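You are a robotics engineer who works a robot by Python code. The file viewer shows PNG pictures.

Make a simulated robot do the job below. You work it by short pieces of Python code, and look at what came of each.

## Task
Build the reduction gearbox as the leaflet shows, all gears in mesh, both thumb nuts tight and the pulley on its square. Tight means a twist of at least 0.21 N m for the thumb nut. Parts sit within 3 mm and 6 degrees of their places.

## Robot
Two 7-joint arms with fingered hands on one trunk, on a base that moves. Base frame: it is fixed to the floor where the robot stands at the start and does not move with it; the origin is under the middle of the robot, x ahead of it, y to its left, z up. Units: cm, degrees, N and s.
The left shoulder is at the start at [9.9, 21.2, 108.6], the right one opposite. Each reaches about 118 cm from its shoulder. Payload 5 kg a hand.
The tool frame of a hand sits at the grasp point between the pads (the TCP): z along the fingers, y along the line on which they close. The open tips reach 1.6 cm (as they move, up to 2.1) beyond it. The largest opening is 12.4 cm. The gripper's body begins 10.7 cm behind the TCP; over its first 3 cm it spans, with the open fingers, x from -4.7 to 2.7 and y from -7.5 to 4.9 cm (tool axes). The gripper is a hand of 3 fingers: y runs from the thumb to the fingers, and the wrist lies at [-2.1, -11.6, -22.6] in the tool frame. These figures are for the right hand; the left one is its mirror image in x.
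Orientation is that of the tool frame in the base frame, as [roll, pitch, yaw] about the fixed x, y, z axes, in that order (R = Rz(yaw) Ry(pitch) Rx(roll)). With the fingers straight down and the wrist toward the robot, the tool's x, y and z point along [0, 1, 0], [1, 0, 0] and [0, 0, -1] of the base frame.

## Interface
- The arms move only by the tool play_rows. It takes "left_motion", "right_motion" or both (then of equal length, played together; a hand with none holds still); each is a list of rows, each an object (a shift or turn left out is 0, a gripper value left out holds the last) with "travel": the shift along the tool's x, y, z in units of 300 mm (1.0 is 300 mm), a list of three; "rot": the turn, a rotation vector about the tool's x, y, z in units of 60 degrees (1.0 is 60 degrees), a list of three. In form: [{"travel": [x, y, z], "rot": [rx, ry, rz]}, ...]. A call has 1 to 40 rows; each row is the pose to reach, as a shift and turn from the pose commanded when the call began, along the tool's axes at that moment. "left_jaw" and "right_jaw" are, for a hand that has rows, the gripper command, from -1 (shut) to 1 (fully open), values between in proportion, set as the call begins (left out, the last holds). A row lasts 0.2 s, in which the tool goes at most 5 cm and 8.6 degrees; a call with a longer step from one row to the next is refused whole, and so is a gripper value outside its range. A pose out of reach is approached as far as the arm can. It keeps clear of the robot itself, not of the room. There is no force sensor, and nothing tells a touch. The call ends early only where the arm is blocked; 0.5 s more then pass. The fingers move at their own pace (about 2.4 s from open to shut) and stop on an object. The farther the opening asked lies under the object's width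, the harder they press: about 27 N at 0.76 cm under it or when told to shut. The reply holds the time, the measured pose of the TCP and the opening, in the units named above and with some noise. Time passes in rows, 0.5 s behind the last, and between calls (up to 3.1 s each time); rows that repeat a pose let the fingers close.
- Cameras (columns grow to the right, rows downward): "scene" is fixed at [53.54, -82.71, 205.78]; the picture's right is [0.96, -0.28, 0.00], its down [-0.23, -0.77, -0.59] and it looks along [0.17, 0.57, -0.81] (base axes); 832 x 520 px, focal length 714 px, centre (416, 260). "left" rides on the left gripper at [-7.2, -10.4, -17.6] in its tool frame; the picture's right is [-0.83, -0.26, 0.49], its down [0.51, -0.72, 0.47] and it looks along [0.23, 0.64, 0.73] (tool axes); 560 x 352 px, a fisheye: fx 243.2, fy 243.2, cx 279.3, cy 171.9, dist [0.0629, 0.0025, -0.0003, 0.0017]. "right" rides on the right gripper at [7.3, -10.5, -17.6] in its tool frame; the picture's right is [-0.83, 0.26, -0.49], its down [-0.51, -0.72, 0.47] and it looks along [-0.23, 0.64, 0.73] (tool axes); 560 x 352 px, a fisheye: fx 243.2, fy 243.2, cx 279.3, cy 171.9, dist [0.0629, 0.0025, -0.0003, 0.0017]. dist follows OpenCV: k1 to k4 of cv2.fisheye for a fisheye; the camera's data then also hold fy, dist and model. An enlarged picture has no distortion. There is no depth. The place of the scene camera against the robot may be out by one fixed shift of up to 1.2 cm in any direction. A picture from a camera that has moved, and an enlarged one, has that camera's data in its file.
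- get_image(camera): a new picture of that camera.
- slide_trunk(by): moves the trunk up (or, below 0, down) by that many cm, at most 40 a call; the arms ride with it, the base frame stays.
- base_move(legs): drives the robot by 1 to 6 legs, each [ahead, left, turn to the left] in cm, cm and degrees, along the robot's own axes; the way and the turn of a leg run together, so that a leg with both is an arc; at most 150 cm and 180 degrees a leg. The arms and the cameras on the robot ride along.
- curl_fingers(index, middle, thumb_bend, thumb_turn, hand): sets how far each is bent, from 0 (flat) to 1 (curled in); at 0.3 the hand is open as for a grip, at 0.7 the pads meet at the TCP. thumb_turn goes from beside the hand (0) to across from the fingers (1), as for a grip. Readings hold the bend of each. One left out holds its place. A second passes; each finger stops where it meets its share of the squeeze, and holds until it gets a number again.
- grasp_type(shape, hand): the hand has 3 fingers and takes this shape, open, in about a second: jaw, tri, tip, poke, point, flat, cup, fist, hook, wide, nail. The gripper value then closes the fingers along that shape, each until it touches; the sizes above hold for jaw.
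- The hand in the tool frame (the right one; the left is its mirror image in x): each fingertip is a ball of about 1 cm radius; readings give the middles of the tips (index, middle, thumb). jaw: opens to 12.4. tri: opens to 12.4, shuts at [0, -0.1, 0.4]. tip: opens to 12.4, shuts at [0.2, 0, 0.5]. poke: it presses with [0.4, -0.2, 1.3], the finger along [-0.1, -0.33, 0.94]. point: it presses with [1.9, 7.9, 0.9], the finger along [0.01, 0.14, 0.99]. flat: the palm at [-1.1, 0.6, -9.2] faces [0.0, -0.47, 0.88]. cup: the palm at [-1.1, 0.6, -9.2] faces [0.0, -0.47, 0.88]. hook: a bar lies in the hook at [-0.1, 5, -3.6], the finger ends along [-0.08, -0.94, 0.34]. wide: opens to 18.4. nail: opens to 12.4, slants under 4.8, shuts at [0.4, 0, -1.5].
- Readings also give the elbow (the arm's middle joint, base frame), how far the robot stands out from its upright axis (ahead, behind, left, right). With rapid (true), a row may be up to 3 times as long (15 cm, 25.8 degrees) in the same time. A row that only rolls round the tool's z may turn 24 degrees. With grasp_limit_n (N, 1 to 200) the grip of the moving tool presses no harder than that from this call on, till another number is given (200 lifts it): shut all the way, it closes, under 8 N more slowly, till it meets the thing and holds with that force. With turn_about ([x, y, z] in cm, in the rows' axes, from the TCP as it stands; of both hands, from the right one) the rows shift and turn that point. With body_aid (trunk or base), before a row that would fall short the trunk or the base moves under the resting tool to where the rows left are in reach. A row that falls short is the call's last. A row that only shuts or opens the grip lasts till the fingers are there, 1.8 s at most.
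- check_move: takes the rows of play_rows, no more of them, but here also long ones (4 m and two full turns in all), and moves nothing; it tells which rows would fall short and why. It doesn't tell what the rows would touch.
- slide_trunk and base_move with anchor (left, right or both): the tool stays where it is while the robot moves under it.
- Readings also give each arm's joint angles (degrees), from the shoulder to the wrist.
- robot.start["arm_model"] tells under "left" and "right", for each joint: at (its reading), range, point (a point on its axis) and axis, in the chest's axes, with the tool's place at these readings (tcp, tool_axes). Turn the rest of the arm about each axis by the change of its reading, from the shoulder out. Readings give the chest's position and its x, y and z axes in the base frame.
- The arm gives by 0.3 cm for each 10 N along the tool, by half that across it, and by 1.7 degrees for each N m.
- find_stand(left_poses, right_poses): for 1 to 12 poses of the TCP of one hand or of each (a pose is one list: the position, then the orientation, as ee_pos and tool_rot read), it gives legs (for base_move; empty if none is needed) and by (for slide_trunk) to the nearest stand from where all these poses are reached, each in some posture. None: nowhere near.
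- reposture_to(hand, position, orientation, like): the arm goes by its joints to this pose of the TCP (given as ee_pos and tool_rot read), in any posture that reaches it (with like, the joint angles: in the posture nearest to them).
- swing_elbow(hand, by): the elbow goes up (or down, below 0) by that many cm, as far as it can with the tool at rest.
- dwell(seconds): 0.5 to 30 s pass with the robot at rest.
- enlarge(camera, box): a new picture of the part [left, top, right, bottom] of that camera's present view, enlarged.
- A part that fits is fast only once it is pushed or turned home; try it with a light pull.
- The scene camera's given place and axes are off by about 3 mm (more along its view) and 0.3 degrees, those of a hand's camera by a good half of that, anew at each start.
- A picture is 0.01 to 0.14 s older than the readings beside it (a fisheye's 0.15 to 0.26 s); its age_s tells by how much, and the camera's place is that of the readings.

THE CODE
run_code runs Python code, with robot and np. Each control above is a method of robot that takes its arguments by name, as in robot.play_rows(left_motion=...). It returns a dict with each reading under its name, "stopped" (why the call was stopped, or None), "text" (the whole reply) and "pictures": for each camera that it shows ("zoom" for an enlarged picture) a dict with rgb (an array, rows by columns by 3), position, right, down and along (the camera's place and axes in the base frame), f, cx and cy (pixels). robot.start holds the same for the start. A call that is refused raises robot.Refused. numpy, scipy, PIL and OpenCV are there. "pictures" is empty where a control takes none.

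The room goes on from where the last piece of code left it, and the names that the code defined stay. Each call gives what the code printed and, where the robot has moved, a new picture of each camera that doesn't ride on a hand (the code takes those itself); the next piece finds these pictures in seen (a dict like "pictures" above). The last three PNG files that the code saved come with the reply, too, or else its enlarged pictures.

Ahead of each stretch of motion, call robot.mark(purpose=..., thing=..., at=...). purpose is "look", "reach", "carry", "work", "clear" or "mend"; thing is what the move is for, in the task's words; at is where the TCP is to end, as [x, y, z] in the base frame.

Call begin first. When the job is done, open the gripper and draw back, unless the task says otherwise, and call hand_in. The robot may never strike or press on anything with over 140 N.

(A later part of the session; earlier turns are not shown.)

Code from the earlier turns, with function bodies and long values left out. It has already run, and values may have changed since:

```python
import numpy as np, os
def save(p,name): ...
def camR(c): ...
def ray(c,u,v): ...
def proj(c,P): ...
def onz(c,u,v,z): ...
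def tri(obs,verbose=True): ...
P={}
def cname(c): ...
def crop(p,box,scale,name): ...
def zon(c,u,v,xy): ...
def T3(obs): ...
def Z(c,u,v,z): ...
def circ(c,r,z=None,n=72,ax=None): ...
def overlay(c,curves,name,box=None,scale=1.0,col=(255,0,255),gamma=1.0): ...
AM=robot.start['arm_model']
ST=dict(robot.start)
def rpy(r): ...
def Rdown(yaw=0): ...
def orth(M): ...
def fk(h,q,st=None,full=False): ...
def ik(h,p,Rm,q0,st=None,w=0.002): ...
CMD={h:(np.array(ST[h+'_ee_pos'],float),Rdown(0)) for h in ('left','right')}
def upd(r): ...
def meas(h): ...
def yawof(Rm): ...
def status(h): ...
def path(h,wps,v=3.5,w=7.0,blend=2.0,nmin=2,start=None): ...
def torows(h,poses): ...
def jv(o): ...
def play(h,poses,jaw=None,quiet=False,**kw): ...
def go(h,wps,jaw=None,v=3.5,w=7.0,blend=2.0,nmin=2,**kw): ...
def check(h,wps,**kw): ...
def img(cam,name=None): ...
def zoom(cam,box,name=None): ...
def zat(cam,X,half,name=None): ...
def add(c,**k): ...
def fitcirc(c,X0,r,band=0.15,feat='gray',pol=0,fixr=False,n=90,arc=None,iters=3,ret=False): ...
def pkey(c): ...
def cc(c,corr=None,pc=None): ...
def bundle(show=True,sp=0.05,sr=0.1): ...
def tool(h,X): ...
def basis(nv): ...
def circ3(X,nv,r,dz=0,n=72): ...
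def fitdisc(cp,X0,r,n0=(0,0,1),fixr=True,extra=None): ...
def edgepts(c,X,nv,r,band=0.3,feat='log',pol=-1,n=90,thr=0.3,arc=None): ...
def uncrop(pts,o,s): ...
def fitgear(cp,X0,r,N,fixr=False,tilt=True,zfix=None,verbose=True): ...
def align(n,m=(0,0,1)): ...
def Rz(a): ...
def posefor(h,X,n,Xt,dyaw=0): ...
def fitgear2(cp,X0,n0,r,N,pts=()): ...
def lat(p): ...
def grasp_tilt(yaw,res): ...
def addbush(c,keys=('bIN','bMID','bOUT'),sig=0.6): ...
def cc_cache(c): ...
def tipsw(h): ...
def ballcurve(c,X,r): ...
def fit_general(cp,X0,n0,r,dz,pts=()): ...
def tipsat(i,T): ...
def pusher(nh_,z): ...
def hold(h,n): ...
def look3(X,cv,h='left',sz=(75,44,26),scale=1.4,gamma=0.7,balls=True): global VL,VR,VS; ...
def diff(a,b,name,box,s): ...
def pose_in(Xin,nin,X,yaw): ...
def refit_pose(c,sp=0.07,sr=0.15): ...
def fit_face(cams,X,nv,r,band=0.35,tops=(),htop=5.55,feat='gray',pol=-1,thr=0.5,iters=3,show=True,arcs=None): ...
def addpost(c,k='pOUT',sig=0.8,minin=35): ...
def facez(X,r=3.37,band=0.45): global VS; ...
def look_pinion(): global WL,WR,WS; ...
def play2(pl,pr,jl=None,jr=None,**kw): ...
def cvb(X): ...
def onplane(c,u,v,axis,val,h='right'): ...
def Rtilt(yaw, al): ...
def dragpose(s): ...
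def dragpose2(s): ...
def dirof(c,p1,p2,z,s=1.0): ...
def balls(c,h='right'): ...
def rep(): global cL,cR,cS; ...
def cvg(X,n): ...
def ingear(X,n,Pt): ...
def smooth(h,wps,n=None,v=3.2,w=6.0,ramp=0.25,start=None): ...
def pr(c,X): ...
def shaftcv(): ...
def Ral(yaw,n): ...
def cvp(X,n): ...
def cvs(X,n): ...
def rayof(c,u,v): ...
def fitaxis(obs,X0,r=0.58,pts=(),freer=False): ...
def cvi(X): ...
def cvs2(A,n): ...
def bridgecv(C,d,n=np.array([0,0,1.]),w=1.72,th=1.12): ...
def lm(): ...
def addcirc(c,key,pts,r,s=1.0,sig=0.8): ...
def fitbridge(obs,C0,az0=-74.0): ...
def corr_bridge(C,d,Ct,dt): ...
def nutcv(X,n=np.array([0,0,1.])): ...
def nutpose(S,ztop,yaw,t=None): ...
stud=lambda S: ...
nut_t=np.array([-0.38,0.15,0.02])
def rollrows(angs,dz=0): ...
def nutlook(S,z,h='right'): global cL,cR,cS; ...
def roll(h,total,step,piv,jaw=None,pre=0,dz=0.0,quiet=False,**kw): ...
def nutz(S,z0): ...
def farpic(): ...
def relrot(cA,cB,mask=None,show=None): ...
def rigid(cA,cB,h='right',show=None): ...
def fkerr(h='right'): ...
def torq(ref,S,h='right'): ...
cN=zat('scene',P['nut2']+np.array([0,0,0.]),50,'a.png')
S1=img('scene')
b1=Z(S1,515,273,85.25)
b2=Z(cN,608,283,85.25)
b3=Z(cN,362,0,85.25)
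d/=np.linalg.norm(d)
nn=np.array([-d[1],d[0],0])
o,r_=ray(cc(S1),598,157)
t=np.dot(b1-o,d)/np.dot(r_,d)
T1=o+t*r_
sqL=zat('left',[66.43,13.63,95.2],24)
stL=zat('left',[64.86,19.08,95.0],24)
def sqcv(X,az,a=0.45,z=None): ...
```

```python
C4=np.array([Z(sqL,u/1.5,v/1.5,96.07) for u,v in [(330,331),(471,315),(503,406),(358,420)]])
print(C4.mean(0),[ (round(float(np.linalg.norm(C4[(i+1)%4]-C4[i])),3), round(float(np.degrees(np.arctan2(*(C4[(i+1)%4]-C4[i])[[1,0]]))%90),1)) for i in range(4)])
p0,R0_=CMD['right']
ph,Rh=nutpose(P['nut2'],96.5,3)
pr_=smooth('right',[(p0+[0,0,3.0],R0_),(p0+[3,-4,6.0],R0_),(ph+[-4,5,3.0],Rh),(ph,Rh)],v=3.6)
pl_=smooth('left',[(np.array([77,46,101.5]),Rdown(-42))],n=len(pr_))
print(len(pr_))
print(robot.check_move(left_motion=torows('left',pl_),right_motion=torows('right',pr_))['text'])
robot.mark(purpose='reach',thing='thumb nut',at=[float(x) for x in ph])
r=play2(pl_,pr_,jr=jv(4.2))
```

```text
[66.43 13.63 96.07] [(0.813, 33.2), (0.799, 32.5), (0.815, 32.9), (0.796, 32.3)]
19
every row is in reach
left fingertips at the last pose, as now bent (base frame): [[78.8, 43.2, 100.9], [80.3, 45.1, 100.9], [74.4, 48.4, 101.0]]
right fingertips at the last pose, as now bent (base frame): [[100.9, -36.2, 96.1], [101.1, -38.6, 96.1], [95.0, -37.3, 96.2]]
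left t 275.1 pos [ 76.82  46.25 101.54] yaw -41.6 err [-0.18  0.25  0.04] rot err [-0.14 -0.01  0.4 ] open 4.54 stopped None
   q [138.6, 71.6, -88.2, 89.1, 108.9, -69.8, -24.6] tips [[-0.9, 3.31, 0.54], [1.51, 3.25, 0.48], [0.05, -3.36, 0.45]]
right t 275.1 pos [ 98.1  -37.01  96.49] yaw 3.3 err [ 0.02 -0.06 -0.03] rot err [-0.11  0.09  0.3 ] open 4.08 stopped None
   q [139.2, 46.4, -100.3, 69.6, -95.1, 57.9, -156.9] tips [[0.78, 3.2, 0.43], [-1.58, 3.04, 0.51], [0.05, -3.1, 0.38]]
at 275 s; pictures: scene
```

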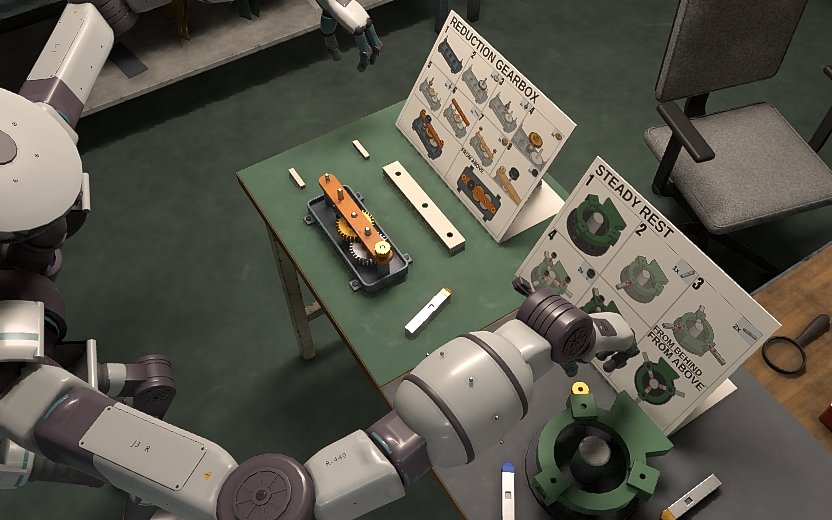

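```python
cR0=img('right','a.png')
cN2=zat('right',P['nut2']+np.array([0,-1,1.0]),60)
lug=np.array([[93.69,-40.19,93.44],[97.65,-41.19,93.44],[96.63,-45.1,93.44],[92.47,-44.07,93.44],[93.69,-40.19,93.44]])
wed=np.array([[99.74,-44.26,91.4],[102.63,-41.59,91.4],[103.85,-41.28,91.4]])
overlay(cN2,nutcv(P['nut2'])+[lug,wed],'b.png',scale=1.5,gamma=0.8)
gS=zat('scene',np.array([67,10,94.0]),48,'c.png')
sqS=zat('scene',np.array([65.8,16,95.0]),18)
print(fitcirc(cN2,P['nut2'],0.47,band=0.2,fixr=False), fitcirc(cN2,P['nut2'],1.42,band=0.2,feat='brass'))
```

```text
(array([ 98.36, -37.27,  87.11]), np.float64(0.46803978769419047), 67) (array([ 98.36, -37.27,  87.11]), np.float64(1.4909063796182853), 60)
at 275 s; pictures: a.png, b.png, c.png
```

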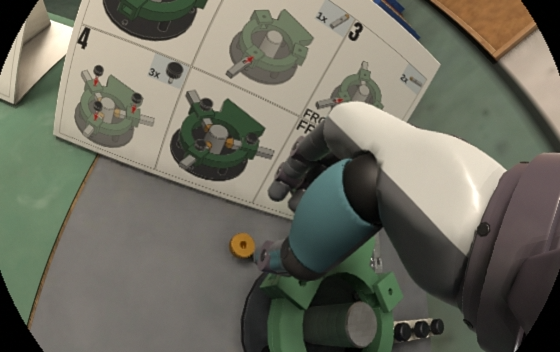

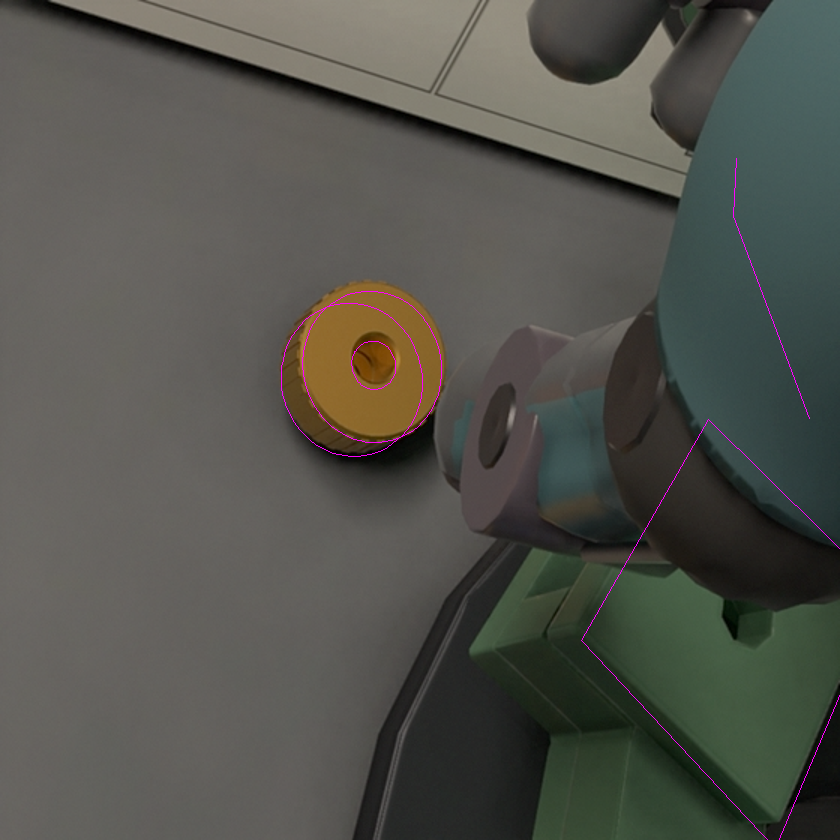

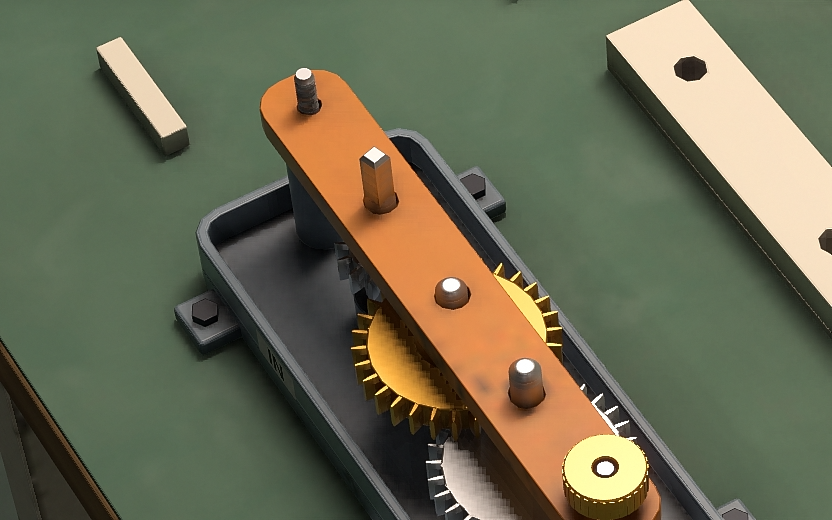

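```python
N2=np.array([98.32,-37.27,87.11])
pg,Rg=nutpose(N2,87.18,3)
robot.mark(purpose='reach',thing='thumb nut',at=[float(x) for x in pg])
r=play('right',smooth('right',[(pg,Rg)],v=1.6,ramp=0.35))
c1=zat('right',N2,70); overlay(c1,nutcv(N2)+[lug],'a.png',scale=1.4,gamma=0.8)
c2=zat('scene',N2,40,'b.png')
f=fitcirc(c1,N2,0.47,band=0.25,fixr=False); print(f, tool('right',f[0]))
print(fitcirc(c2,P['nut2'],0.47,band=0.15))
```

```text
right t 277.3 pos [ 98.15 -37.13  87.26] yaw 3.1 err [-0.   -0.23  0.06] rot err [-0.3   0.08  0.1 ] open 4.08 stopped None
   q [132.8, 47.1, -100.9, 70.9, -99.0, 51.6, -154.2] tips [[0.78, 3.2, 0.43], [-1.58, 3.04, 0.51], [0.05, -3.1, 0.38]]
(array([ 98.24, -37.29,  87.11]), np.float64(0.4515775025980664), 61) [-0.16  0.08  0.15]
(array([ 98.25, -37.34,  87.11]), np.float64(0.49269265761745007), 50)
at 277 s; pictures: scene, a.png, b.png
```

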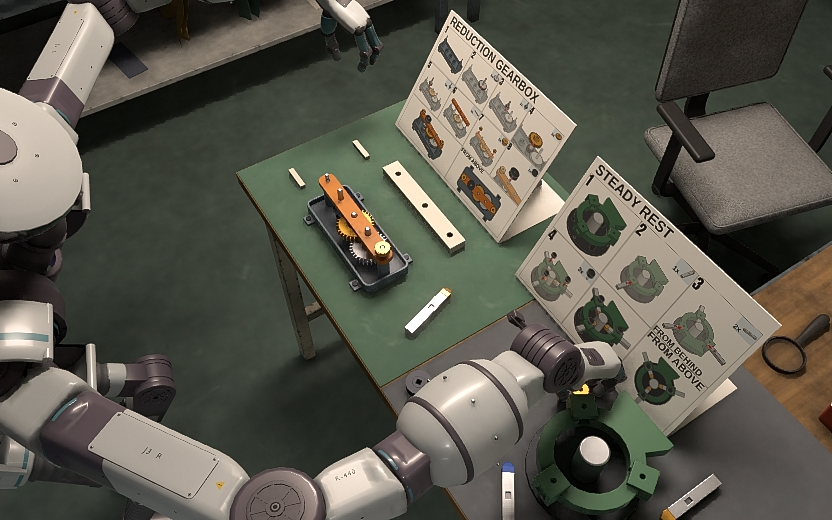

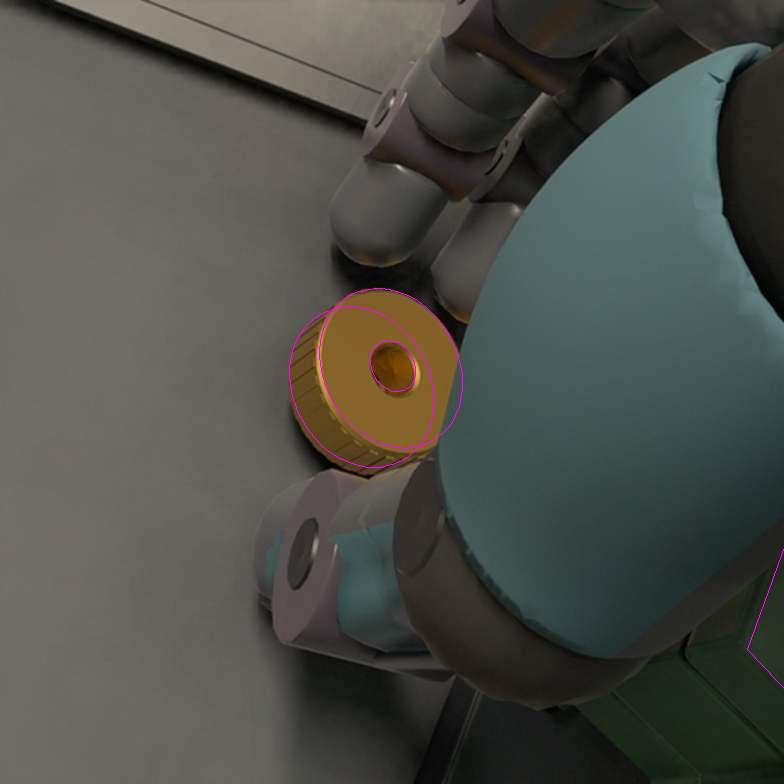

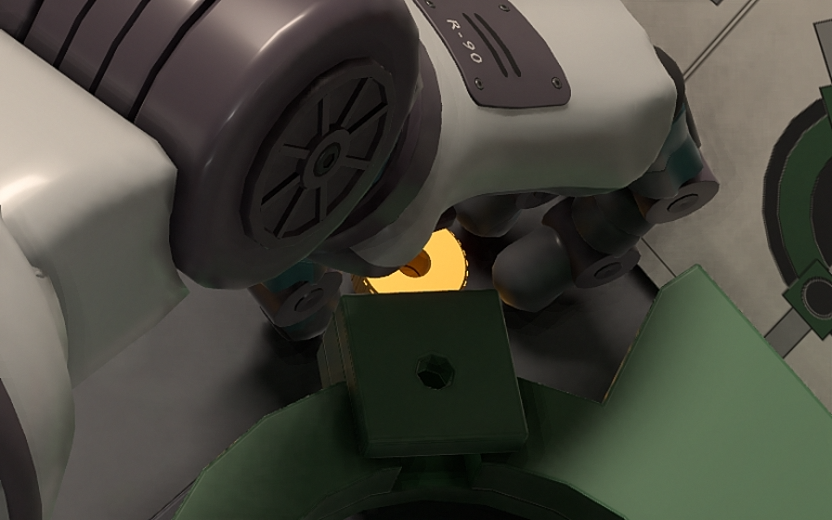

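```python
p,R=CMD['right']; pt=p+np.array([-0.05,0.15,-0.05])
r=play('right',[(pt,R)]*4,jaw=jv(1.85),grasp_limit_n=18)
c1=zat('right',N2,70); 
f=fitcirc(c1,N2,0.47,band=0.25,fixr=False); print(f, tool('right',f[0]))
overlay(c1,nutcv(f[0]),'a.png',scale=1.4,gamma=0.8)
```

```text
right t 278.5 pos [ 98.15 -37.02  87.24] yaw 3.1 err [ 0.05 -0.27  0.09] rot err [-0.3  -0.02  0.1 ] open 2.47 stopped None
   q [132.8, 47.1, -101.0, 71.2, -99.2, 51.6, -153.9] tips [[0.87, 2.03, 0.47], [-1.67, 2.13, 0.53], [-0.02, -2.11, 0.31]]
(array([ 98.44, -37.4 ,  87.11]), np.float64(0.4437876266883603), 63) [-0.39  0.27  0.13]
at 279 s; pictures: scene, a.png
```

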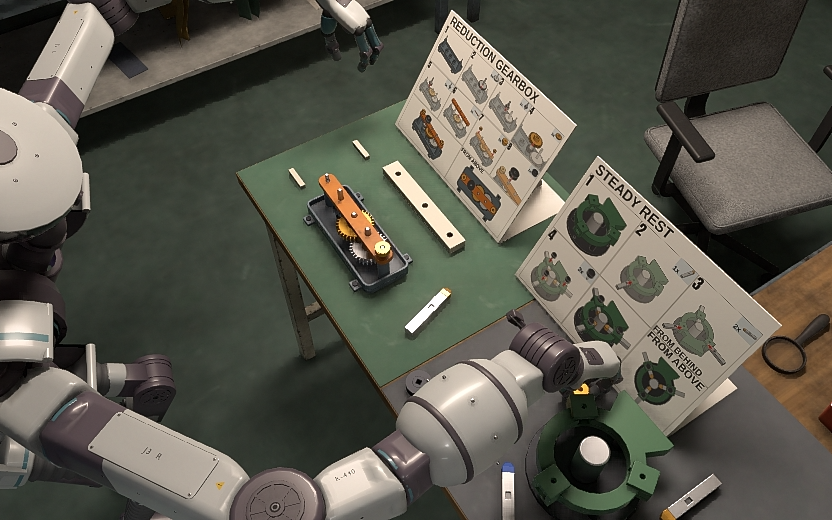

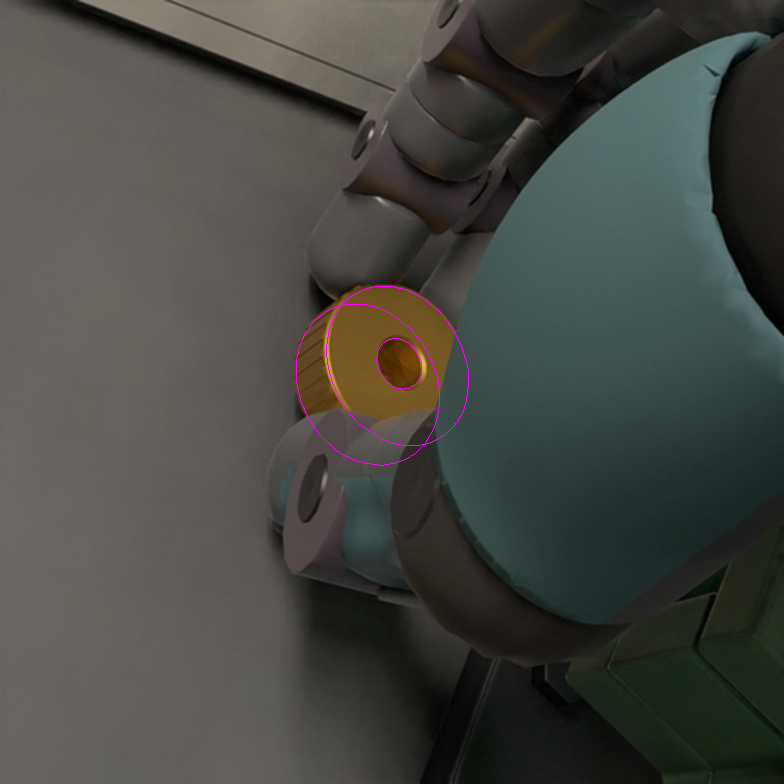

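```python
p,R=CMD['right']
ph,Rh=nutpose(P['sIN'],97.95,45,t=np.array([-0.39,0.22,0.1]))
robot.mark(purpose='carry',thing='thumb nut',at=[float(x) for x in ph])
r=play('right',smooth('right',[(p+[0,0,3.0],R),(p+[-1.0,1.5,7.5],R)],v=1.6,ramp=0.35))
pm,Rm=meas('right'); Xn=pm+Rm@np.array([-0.39,0.27,0.13])
c1=zat('right',Xn,70)
f=fitcirc(c1,Xn,0.47,band=0.25,fixr=False); print(f, tool('right',f[0]))
overlay(c1,nutcv(f[0]),'a.png',scale=1.4,gamma=0.8)
c2=zat('scene',Xn,30); overlay(c2,nutcv(f[0]),'b.png')
for yaw in (65,45,0,-90,-180,-215,-255):
    pass
print(ik('right',ph,Rh,ST['right_joint angles']))
```

```text
right t 280.7 pos [ 97.13 -35.33  94.63] yaw 3.1 err [ 0.03 -0.08 -0.02] rot err [-0.3  -0.02  0.1 ] open 2.24 stopped None
   q [137.8, 47.0, -100.0, 73.1, -97.8, 57.2, -153.2] tips [[0.89, 1.94, 0.37], [-1.58, 2.07, 0.45], [-0.01, -2.21, 0.31]]
(array([ 97.27, -35.76,  94.5 ]), np.float64(0.43138588947348017), 78) [-0.43  0.12  0.13]
(array([ 142.84,   20.48,  -93.79,  111.09, -103.13,   61.49, -127.12]), np.float64(0.0006193352657701011))
at 281 s; pictures: scene, a.png, b.png
```

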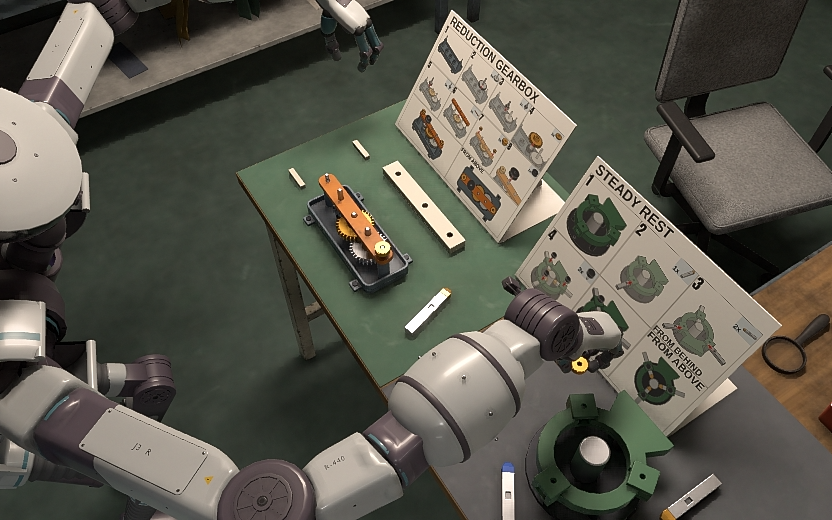

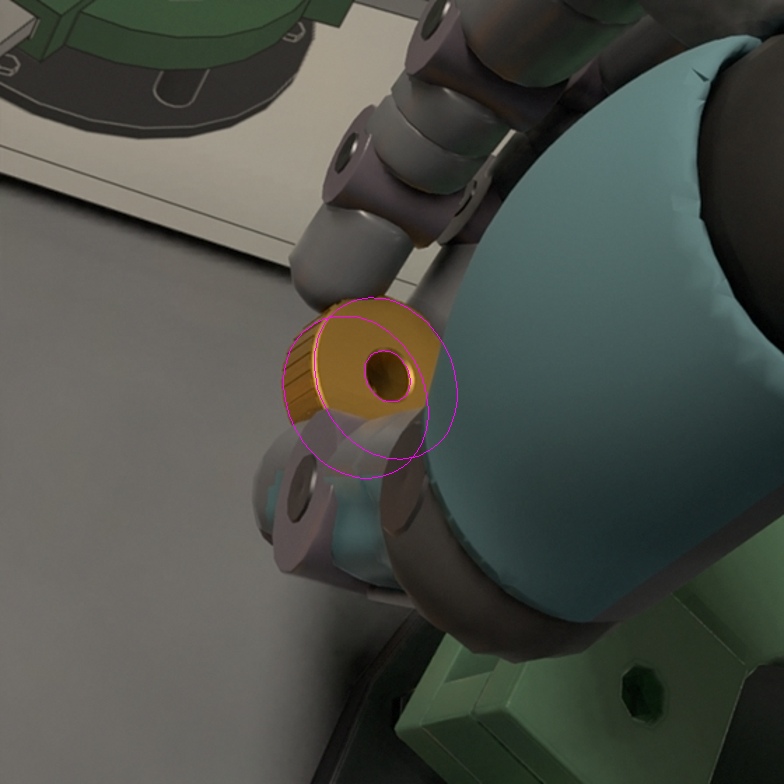

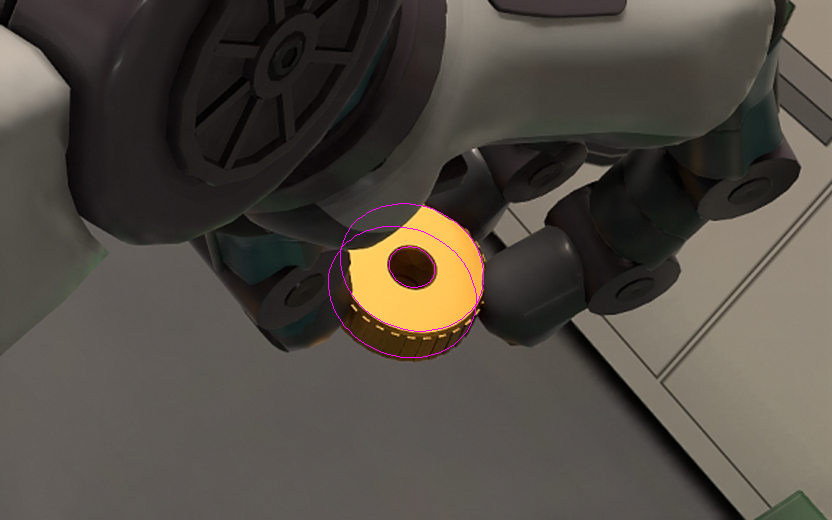

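```python
pm,Rm=meas('right')
def onx(c,u,v,x):
    o,d=ray(cc(c),u,v); o=Rm.T@(o-pm); d=Rm.T@d
    return o+d*(x-o[0])/d[0]
for x in (-2.45,-2.6): print('midDIP',onx(c2,634,284,x),'midPIP',onx(c2,749,190,x))
for x in (-0.05,-0.15): print('idxDIP -x',onx(c2,541,171,x))
for x in (1.75,1.9): print('idxDIP +x',onx(c1,347/1.4,152/1.4,x),'idxPIP',onx(c1,437/1.4,18/1.4,x))
for x in (-0.6,-0.75): print('midDIP +x',onx(c1,468/1.4,200/1.4,x))
for x in (1.0,1.15): print('thIP +x',onx(c1,303/1.4,488/1.4,x))
for x in (-1.0,-1.15): print('thIP -x',onx(c2,301,293,x))
for uv in [(590,305),(600,313),(620,314),(650,306),(672,290),(680,270),(672,256),(650,255),(620,263),(597,282)]: print(uv,onx(c2,*uv,-2.55).round(2))
overlay(c2,[],'a.png',box=(440,100,832,380),scale=2.2,gamma=0.55)
overlay(c2,[],'b.png',box=(160,160,420,380),scale=3,gamma=0.55)
```

```text
midDIP [-2.45  3.89 -0.34] midPIP [-2.45  5.77 -3.02]
midDIP [-2.6   3.71 -0.72] midPIP [-2.6   5.59 -3.39]
idxDIP -x [-0.05  2.84 -1.48]
idxDIP -x [-0.15  2.74 -1.72]
idxDIP +x [ 1.75  3.62 -0.21] idxPIP [ 1.75  5.46 -2.53]
idxDIP +x [ 1.9   3.22 -0.7 ] idxPIP [ 1.9   5.01 -2.96]
midDIP +x [-0.6   3.68 -0.76]
midDIP +x [-0.75  3.95 -0.43]
thIP +x [ 1.   -3.1  -1.45]
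thIP +x [ 1.15 -3.28 -1.85]
thIP -x [-1.   -2.99 -1.8 ]
thIP -x [-1.15 -3.14 -2.16]
(590, 305) [-2.55  2.86 -0.29]
(600, 313) [-2.55  3.22  0.28]
(620, 314) [-2.55  3.76  0.67]
(650, 306) [-2.55  4.46  0.79]
(672, 290) [-2.55  4.85  0.36]
(680, 270) [-2.55  4.82 -0.51]
(672, 256) [-2.55  4.44 -1.33]
(650, 255) [-2.55  3.85 -1.75]
(620, 263) [-2.55  3.16 -1.86]
(597, 282) [-2.55  2.78 -1.31]
at 281 s; pictures: a.png, b.png
```

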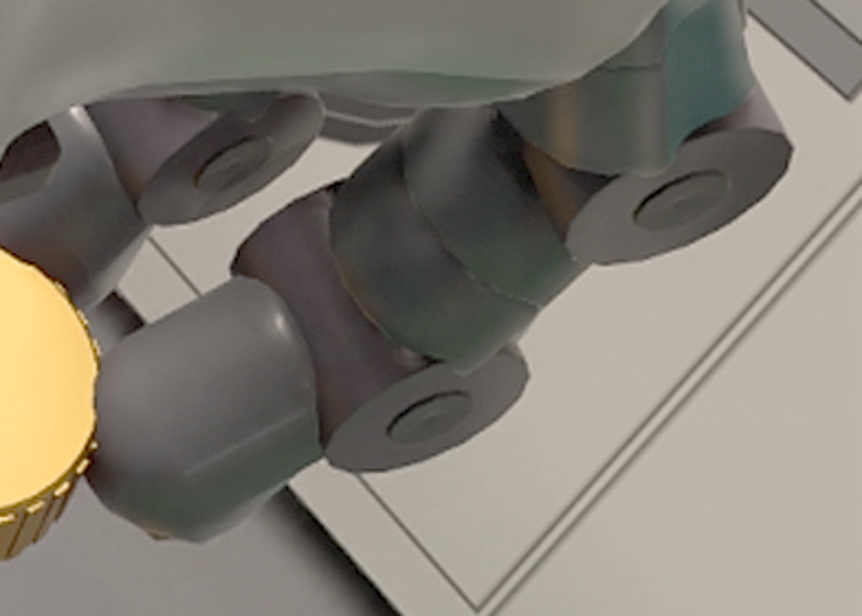

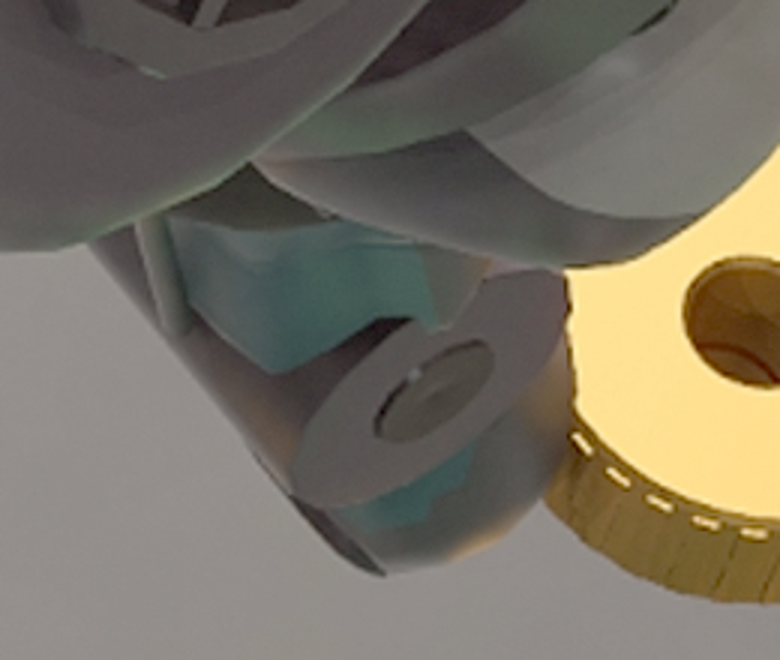

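```python
nut_t=np.array([-0.42,0.14,0.12])
print(np.array(AM['right']['range']).T)
q=ik('right',*nutpose(P['sIN'],96,45),ST['right_joint angles'])[0]; q45=q.copy()
for yaw in range(45,101,10):
    q,e=ik('right',*nutpose(P['sIN'],96,yaw),q); print(yaw,q.round(0),round(e,2))
q=q45.copy()
for yaw in range(45,-271,-15):
    q,e=ik('right',*nutpose(P['sIN'],96,yaw),q); print(yaw,q.round(0),round(e,2))
```

```text
[[ -66.  -23. -147.    2. -164. -115. -172.]
 [ 170.  147.  147.  144.  164.  115.  172.]]
45 [ 141.   20.  -94.  112. -105.   61. -126.] 0.0
55 [ 139.   22.  -93.  110. -100.   58. -140.] 0.0
65 [ 137.   22.  -91.  108.  -94.   56. -155.] 0.0
75 [ 135.   22.  -88.  105.  -87.   56. -170.] 0.0
85 [ 131.   22.  -84.  107.  -90.   59. -172.] 3.74
95 [ 136.   22.  -90.  110.  -90.   54. -172.] 8.15
45 [ 141.   20.  -94.  112. -105.   61. -126.] 0.0
30 [ 143.   18.  -95.  113. -110.   69. -108.] 0.0
15 [ 145.   14.  -96.  112. -111.   78.  -93.] 0.0
0 [ 146.   11.  -97.  110. -109.   86.  -79.] 0.0
-15 [ 147.    7.  -98.  107. -106.   94.  -66.] 0.0
-30 [ 147.    3.  -98.  102. -101.  101.  -54.] 0.0
-45 [146.  -0. -98.  97. -95. 108. -43.] 0.0
-60 [146.  -3. -99.  91. -89. 113. -31.] 0.0
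-75 [ 146.   -5. -101.   86.  -80.  115.  -20.] 0.0
-90 [ 148.   -7. -104.   80.  -70.  115.   -9.] 0.0
-105 [ 148.   -8. -107.   75.  -61.  115.    2.] 0.0
-120 [ 148.   -8. -107.   71.  -54.  115.   15.] 0.0
-135 [ 147.   -8. -108.   68.  -46.  113.   27.] 0.0
-150 [ 146.   -6. -109.   67.  -40.  109.   39.] 0.0
-165 [ 146.   -4. -109.   68.  -34.  104.   52.] 0.0
-180 [ 147.   -1. -110.   70.  -30.   96.   63.] 0.0
-195 [ 148.    3. -111.   74.  -26.   87.   74.] 0.0
-210 [ 150.    6. -113.   79.  -24.   77.   85.] 0.0
-225 [ 152.    9. -116.   84.  -22.   65.   96.] 0.0
-240 [ 156.   11. -119.   90.  -21.   53.  107.] 0.0
-255 [ 161.   12. -124.   95.  -19.   41.  118.] 0.0
-270 [ 168.   10. -130.  101.  -16.   29.  129.] 0.0
at 281 s; pictures: none, as the robot has not moved
```

```python
p,R=CMD['right']
ph,Rh=nutpose(P['sIN'],97.95,55)
ph=ph+np.array([0.05,0.12,0])
robot.mark(purpose='carry',thing='thumb nut',at=[float(x) for x in ph])
ps=smooth('right',[(p+[-4,7,4.5],Rdown(8)),(np.array([72,9,102.5]),Rdown(43)),(ph+[0.5,-0.7,3.0],Rdown(54)),(ph,Rh)],v=3.4)
print(len(ps)); print(robot.check_move(right_motion=torows('right',ps))['text'])
r=play('right',ps)
nutlook(P['sIN'],97.95)
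```

```text
27
every row is in reach
right fingertips at the last pose, as now bent (base frame): [[64.9, 21.3, 97.7], [67.0, 19.9, 97.7], [63.3, 17.4, 97.8]]
right t 286.6 pos [64.39 19.21 98.05] yaw 55.0 err [-0.09 -0.11 -0.02] rot err [ 0.02 -0.14  0.  ] open 2.11 stopped None
   q [143.0, 21.6, -94.0, 109.6, -97.1, 56.5, -140.5] tips [[0.91, 1.83, 0.53], [-1.61, 2.05, 0.39], [0.07, -2.05, 0.3]]
at 287 s; pictures: scene, a.png, b.png, c.png
```

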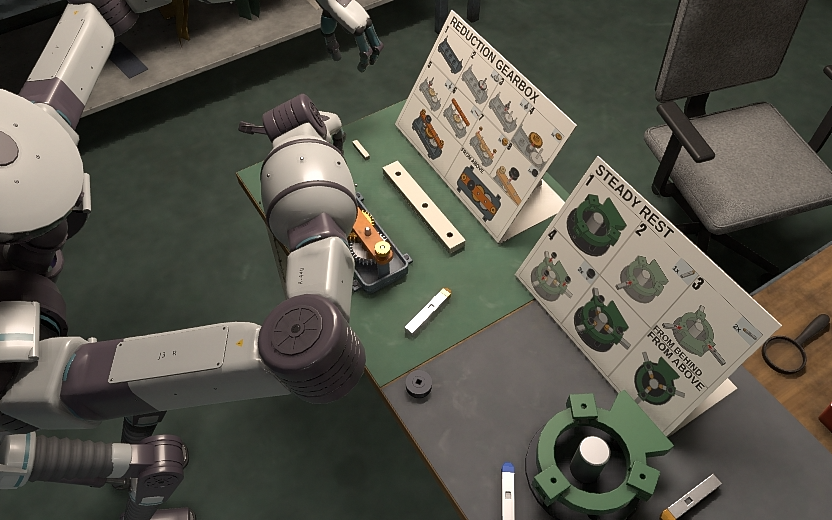

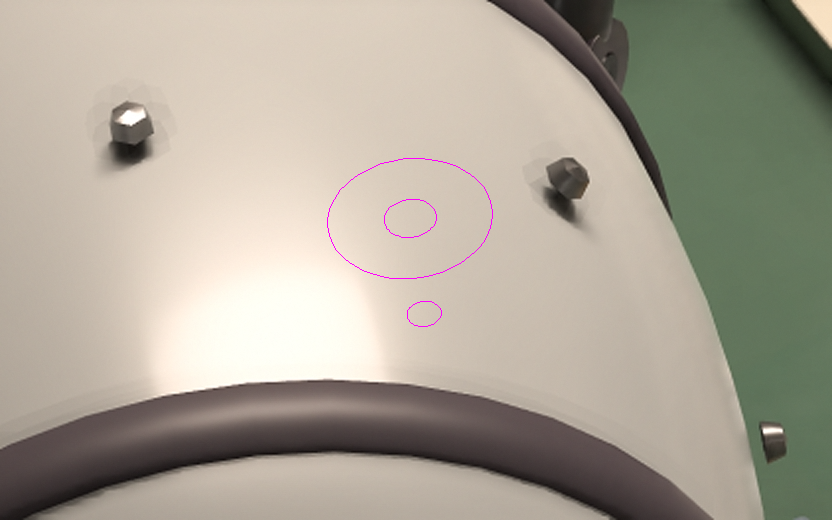

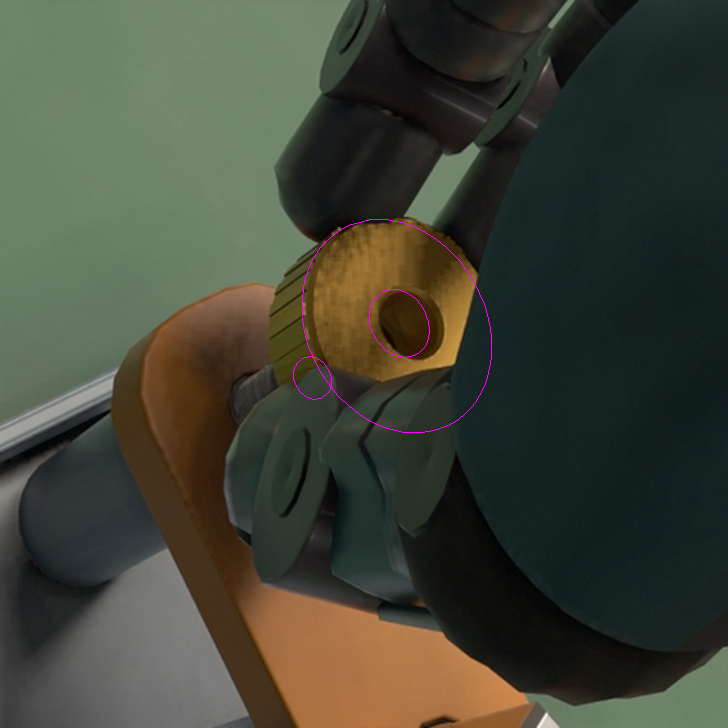

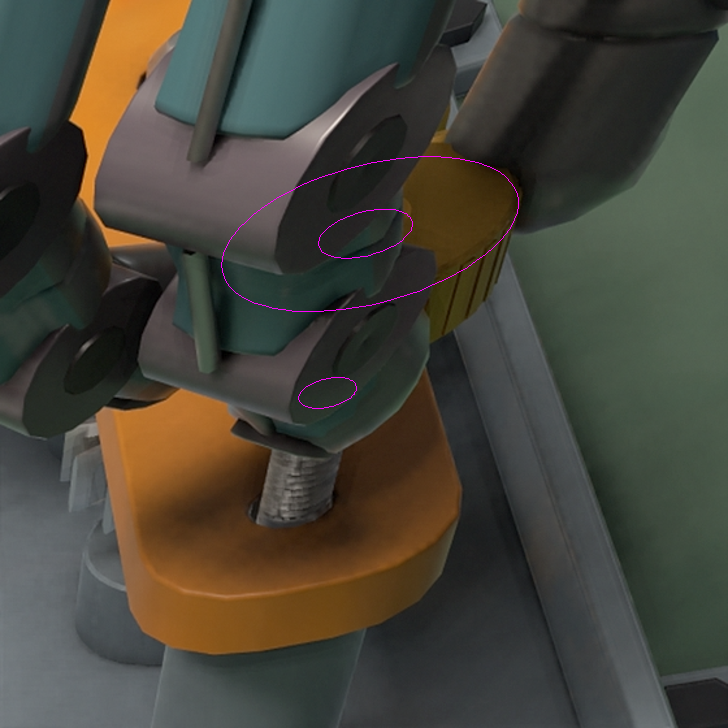

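```python
wR=zat('right',np.array([65.3,17.0,94.5]),75)
# bridge outline from the scene picture
overlay(sqS,stud(P['sIN'])+[sqcv([66.43,13.63,96.07],32.7,0.4),sqcv([66.43,13.63,96.25],32.7,0.25)],'c.png',gamma=0.8)
overlay(wR,stud(P['sIN'])+[sqcv([66.43,13.63,96.07],32.7,0.4),circ([66.43,13.63],0.66,93.56)],'a.png',scale=1.6,gamma=0.7)
wL=zat('left',np.array([65.0,19.0,95.0]),24)
overlay(wL,stud(P['sIN'])+[circ(P['sIN'][:2],1.5,93.56)],'b.png',scale=1.6,gamma=0.7)
```

```text
at 287 s; pictures: c.png, a.png, b.png
```

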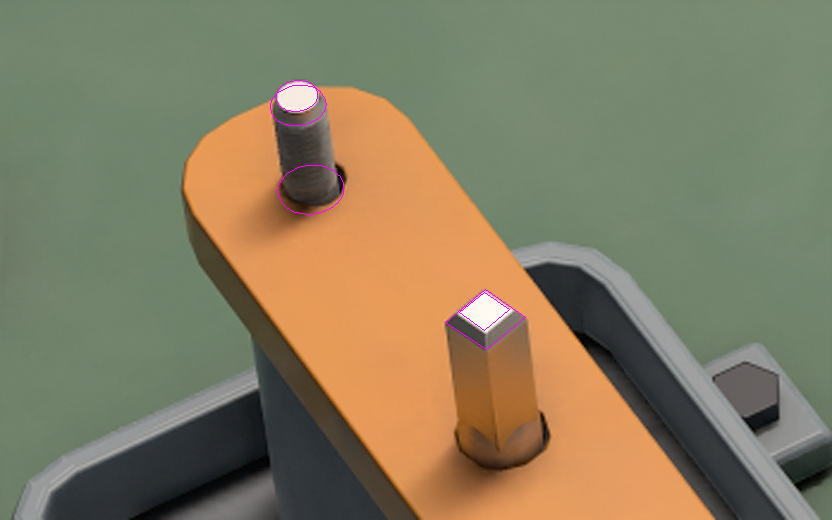

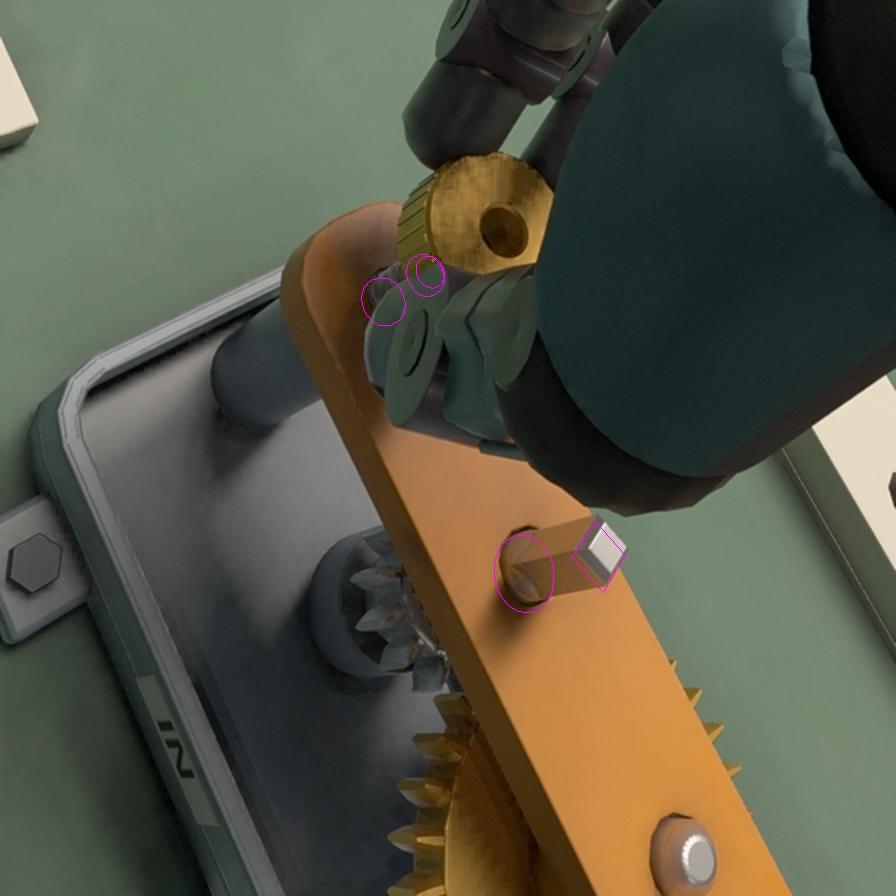

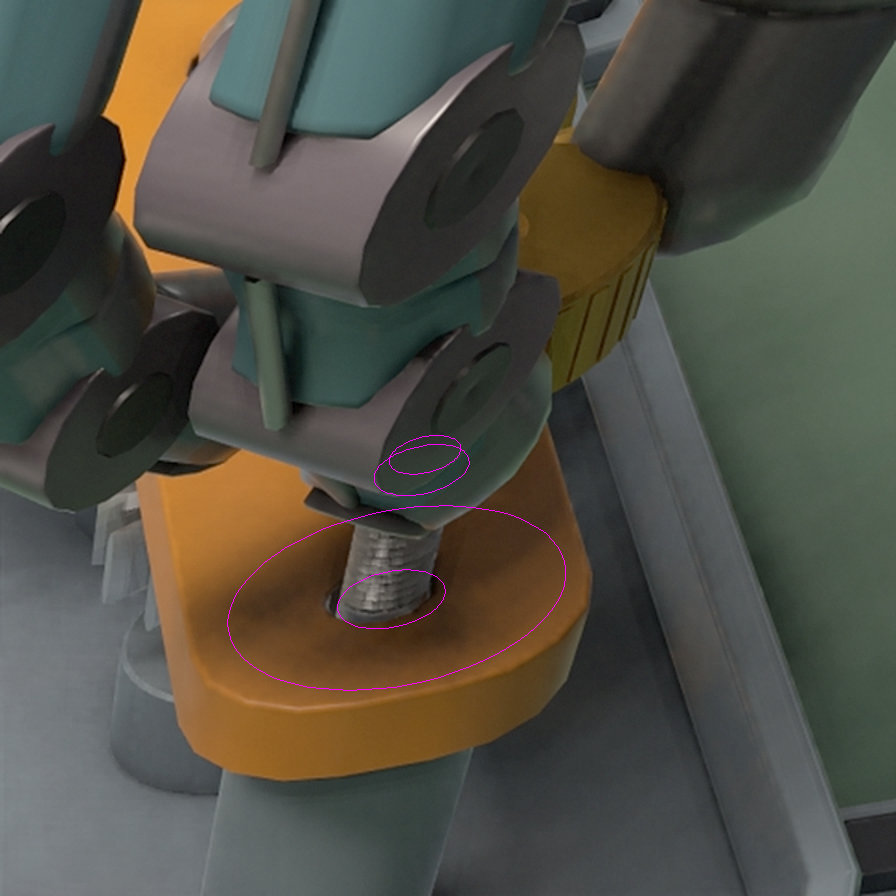

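```python
zq=zat('right',np.array([66.43,13.63,96.25]),14)
zm=zat('right',P['midTop'],14)
zn=zat('right',np.array([64.86,19.08,97.95]),40)
overlay(zq,[sqcv([66.43,13.63,96.07],32.7,0.4),sqcv([66.43,13.63,96.25],32.7,0.25)],'a.png',gamma=0.8)
fm=fitcirc(zm,P['midTop'],0.33,band=0.2); print('mid',fm,fm[0]-P['midTop'])
overlay(zm,[circ(fm[0][:2],fm[1],fm[0][2])],'b.png',gamma=0.8)
fn=fitcirc(zn,np.array([64.9,19.0,97.95]),0.45,band=0.2,feat='log'); print('nut',fn,tool('right',fn[0]))
overlay(zn,nutcv(fn[0]),'c.png',scale=1.4,gamma=0.7)
print(fitcirc(gS,P['midTop'],0.33,band=0.2))
```

```text
mid (array([68.01,  8.48, 94.23]), np.float64(0.33558090004677443), 79) [0.06 0.11 0.  ]
nut (array([65.05, 19.04, 97.95]), np.float64(0.47914391073695983), 70) [-0.64  0.24  0.1 ]
(array([67.95,  8.34, 94.23]), np.float64(0.3188853918848754), 87)
at 287 s; pictures: a.png, b.png, c.png
```

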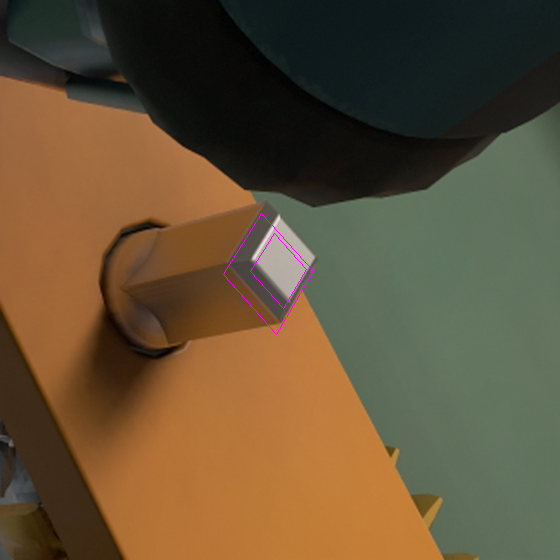

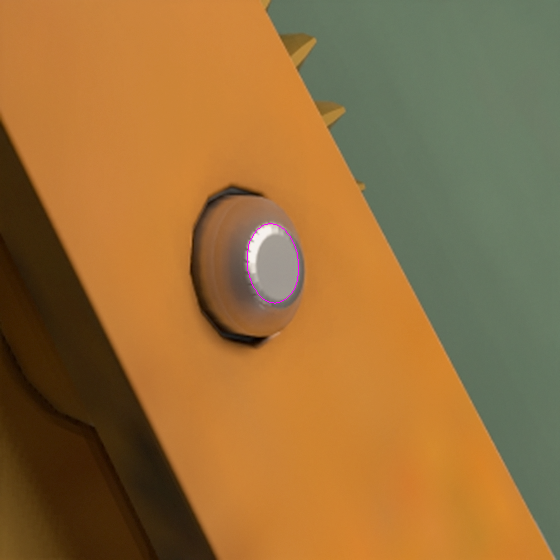

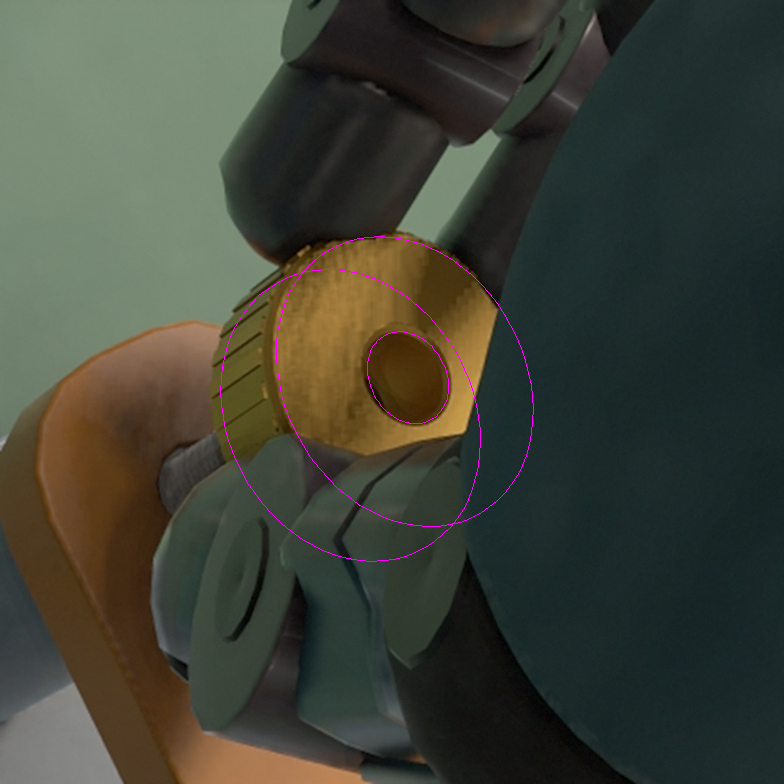

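```python
plain=img('right')
print(Z(zq,283,258,96.25))
def tocam(c,cp,X):
    # direction of X in the plain camera's axes (raw data)
    uv=np.array(proj(cc(c),X)).ravel()[:2]
    d=np.array([(uv[0]-c['cx'])/c['f'],(uv[1]-c['cy'])/c['f'],1.0]); return d@camR(c)
print('cam pos in tool now',tool('right',cc(zn)['position']),tool('right',np.array(zn['position'])),tool('right',np.array(plain['position'])))
print('c1 cam in tool',Rm.T@(np.array(c1['position'])-pm),Rm.T@(cc(c1)['position']-pm))
pm2,Rm2=meas('right')
for c,Rr,pp,X in [(c1,Rm,pm,f[0]),(zn,Rm2,pm2,fn[0])]:
    print('along in tool',Rr.T@np.array(c['along']),'nut dir',(Rr.T@tocam(c,None,X)/np.linalg.norm(tocam(c,None,X))).round(4).tolist())
# same-size view for comparison
zn2=zat('right',fn[0],70)
overlay(zn2,[],'a.png',box=(140,130,420,410),scale=3,gamma=0.7); overlay(c1,[],'b.png',box=(140,130,420,410),scale=3,gamma=0.7)
```

```text
[66.52 13.73 96.25]
cam pos in tool now [  7.05 -10.38 -17.6 ] [  7.2  -10.37 -17.69] [  7.2  -10.37 -17.69]
c1 cam in tool [  7.18 -10.34 -17.57] [  7.03 -10.35 -17.48]
along in tool [-0.23  0.64  0.73] nut dir [-0.342, 0.4812, 0.8071]
along in tool [-0.23  0.64  0.73] nut dir [-0.3491, 0.483, 0.8031]
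at 287 s; pictures: a.png, b.png
```

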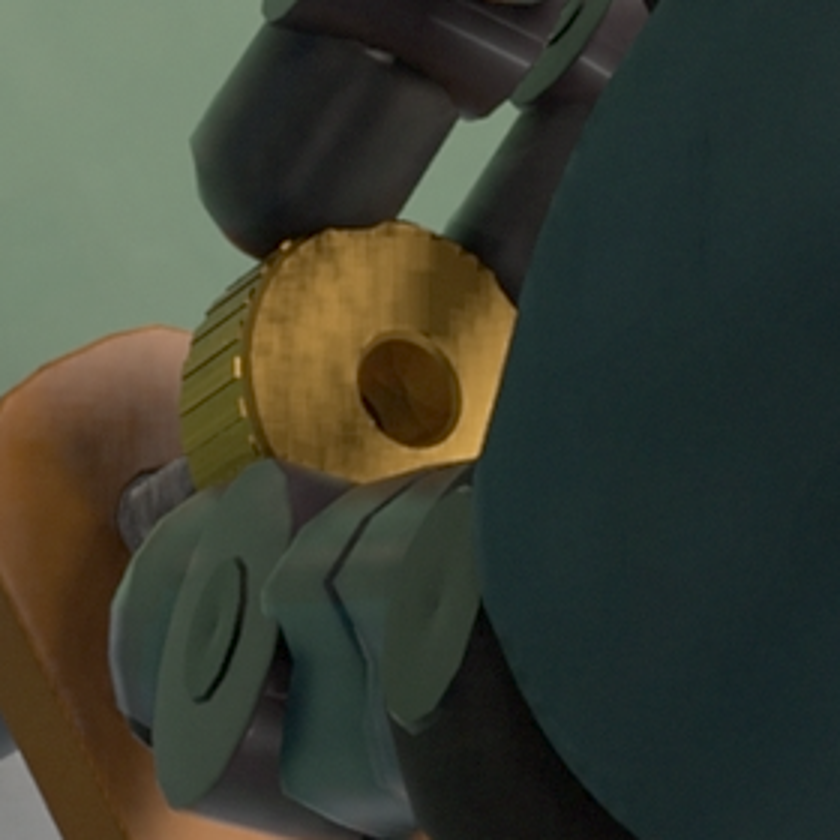

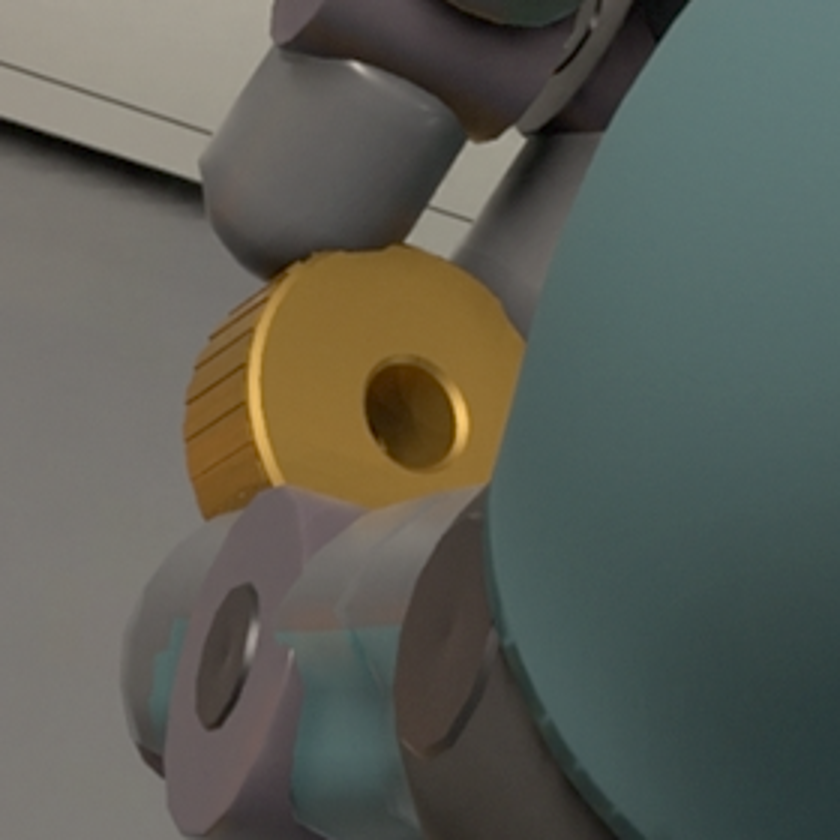

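```python
zs=zat('right',np.array([64.7,19.1,94.2]),16)
zl=zat('left',np.array([64.86,19.08,94.0]),9)
zl2=zat('left',np.array([63.8,19.08,97.5]),9)
S=P['sIN']
def cylsil(c,S,r,z0,z1):
    o=np.array(cc(c)['position']); d=o[:2]-S[:2]; d/=np.linalg.norm(d); n=np.array([-d[1],d[0]])
    return [np.array([[*(S[:2]+s*r*n),z0],[*(S[:2]+s*r*n),z1]]) for s in (1,-1)]
overlay(zs,cylsil(zs,S,0.39,93.58,95.3)+[circ([64.89,19.08],0.47,93.6)],'a.png',scale=1.4,gamma=0.7)
overlay(zl,cylsil(zl,S,0.39,93.58,95.3)+[circ([64.89,19.08],0.47,93.6)],'b.png',scale=1.4,gamma=0.7)
Xn=np.array([64.86,19.08,97.95])
overlay(zl2,cylsil(zl2,S,1.5,96.9,97.85)+[circ(S[:2],1.43,97.95),circ(S[:2],1.5,96.9),circ(S[:2],0.47,97.95)],'c.png',scale=1.4,gamma=0.7)
```

```text
at 287 s; pictures: a.png, b.png, c.png
```

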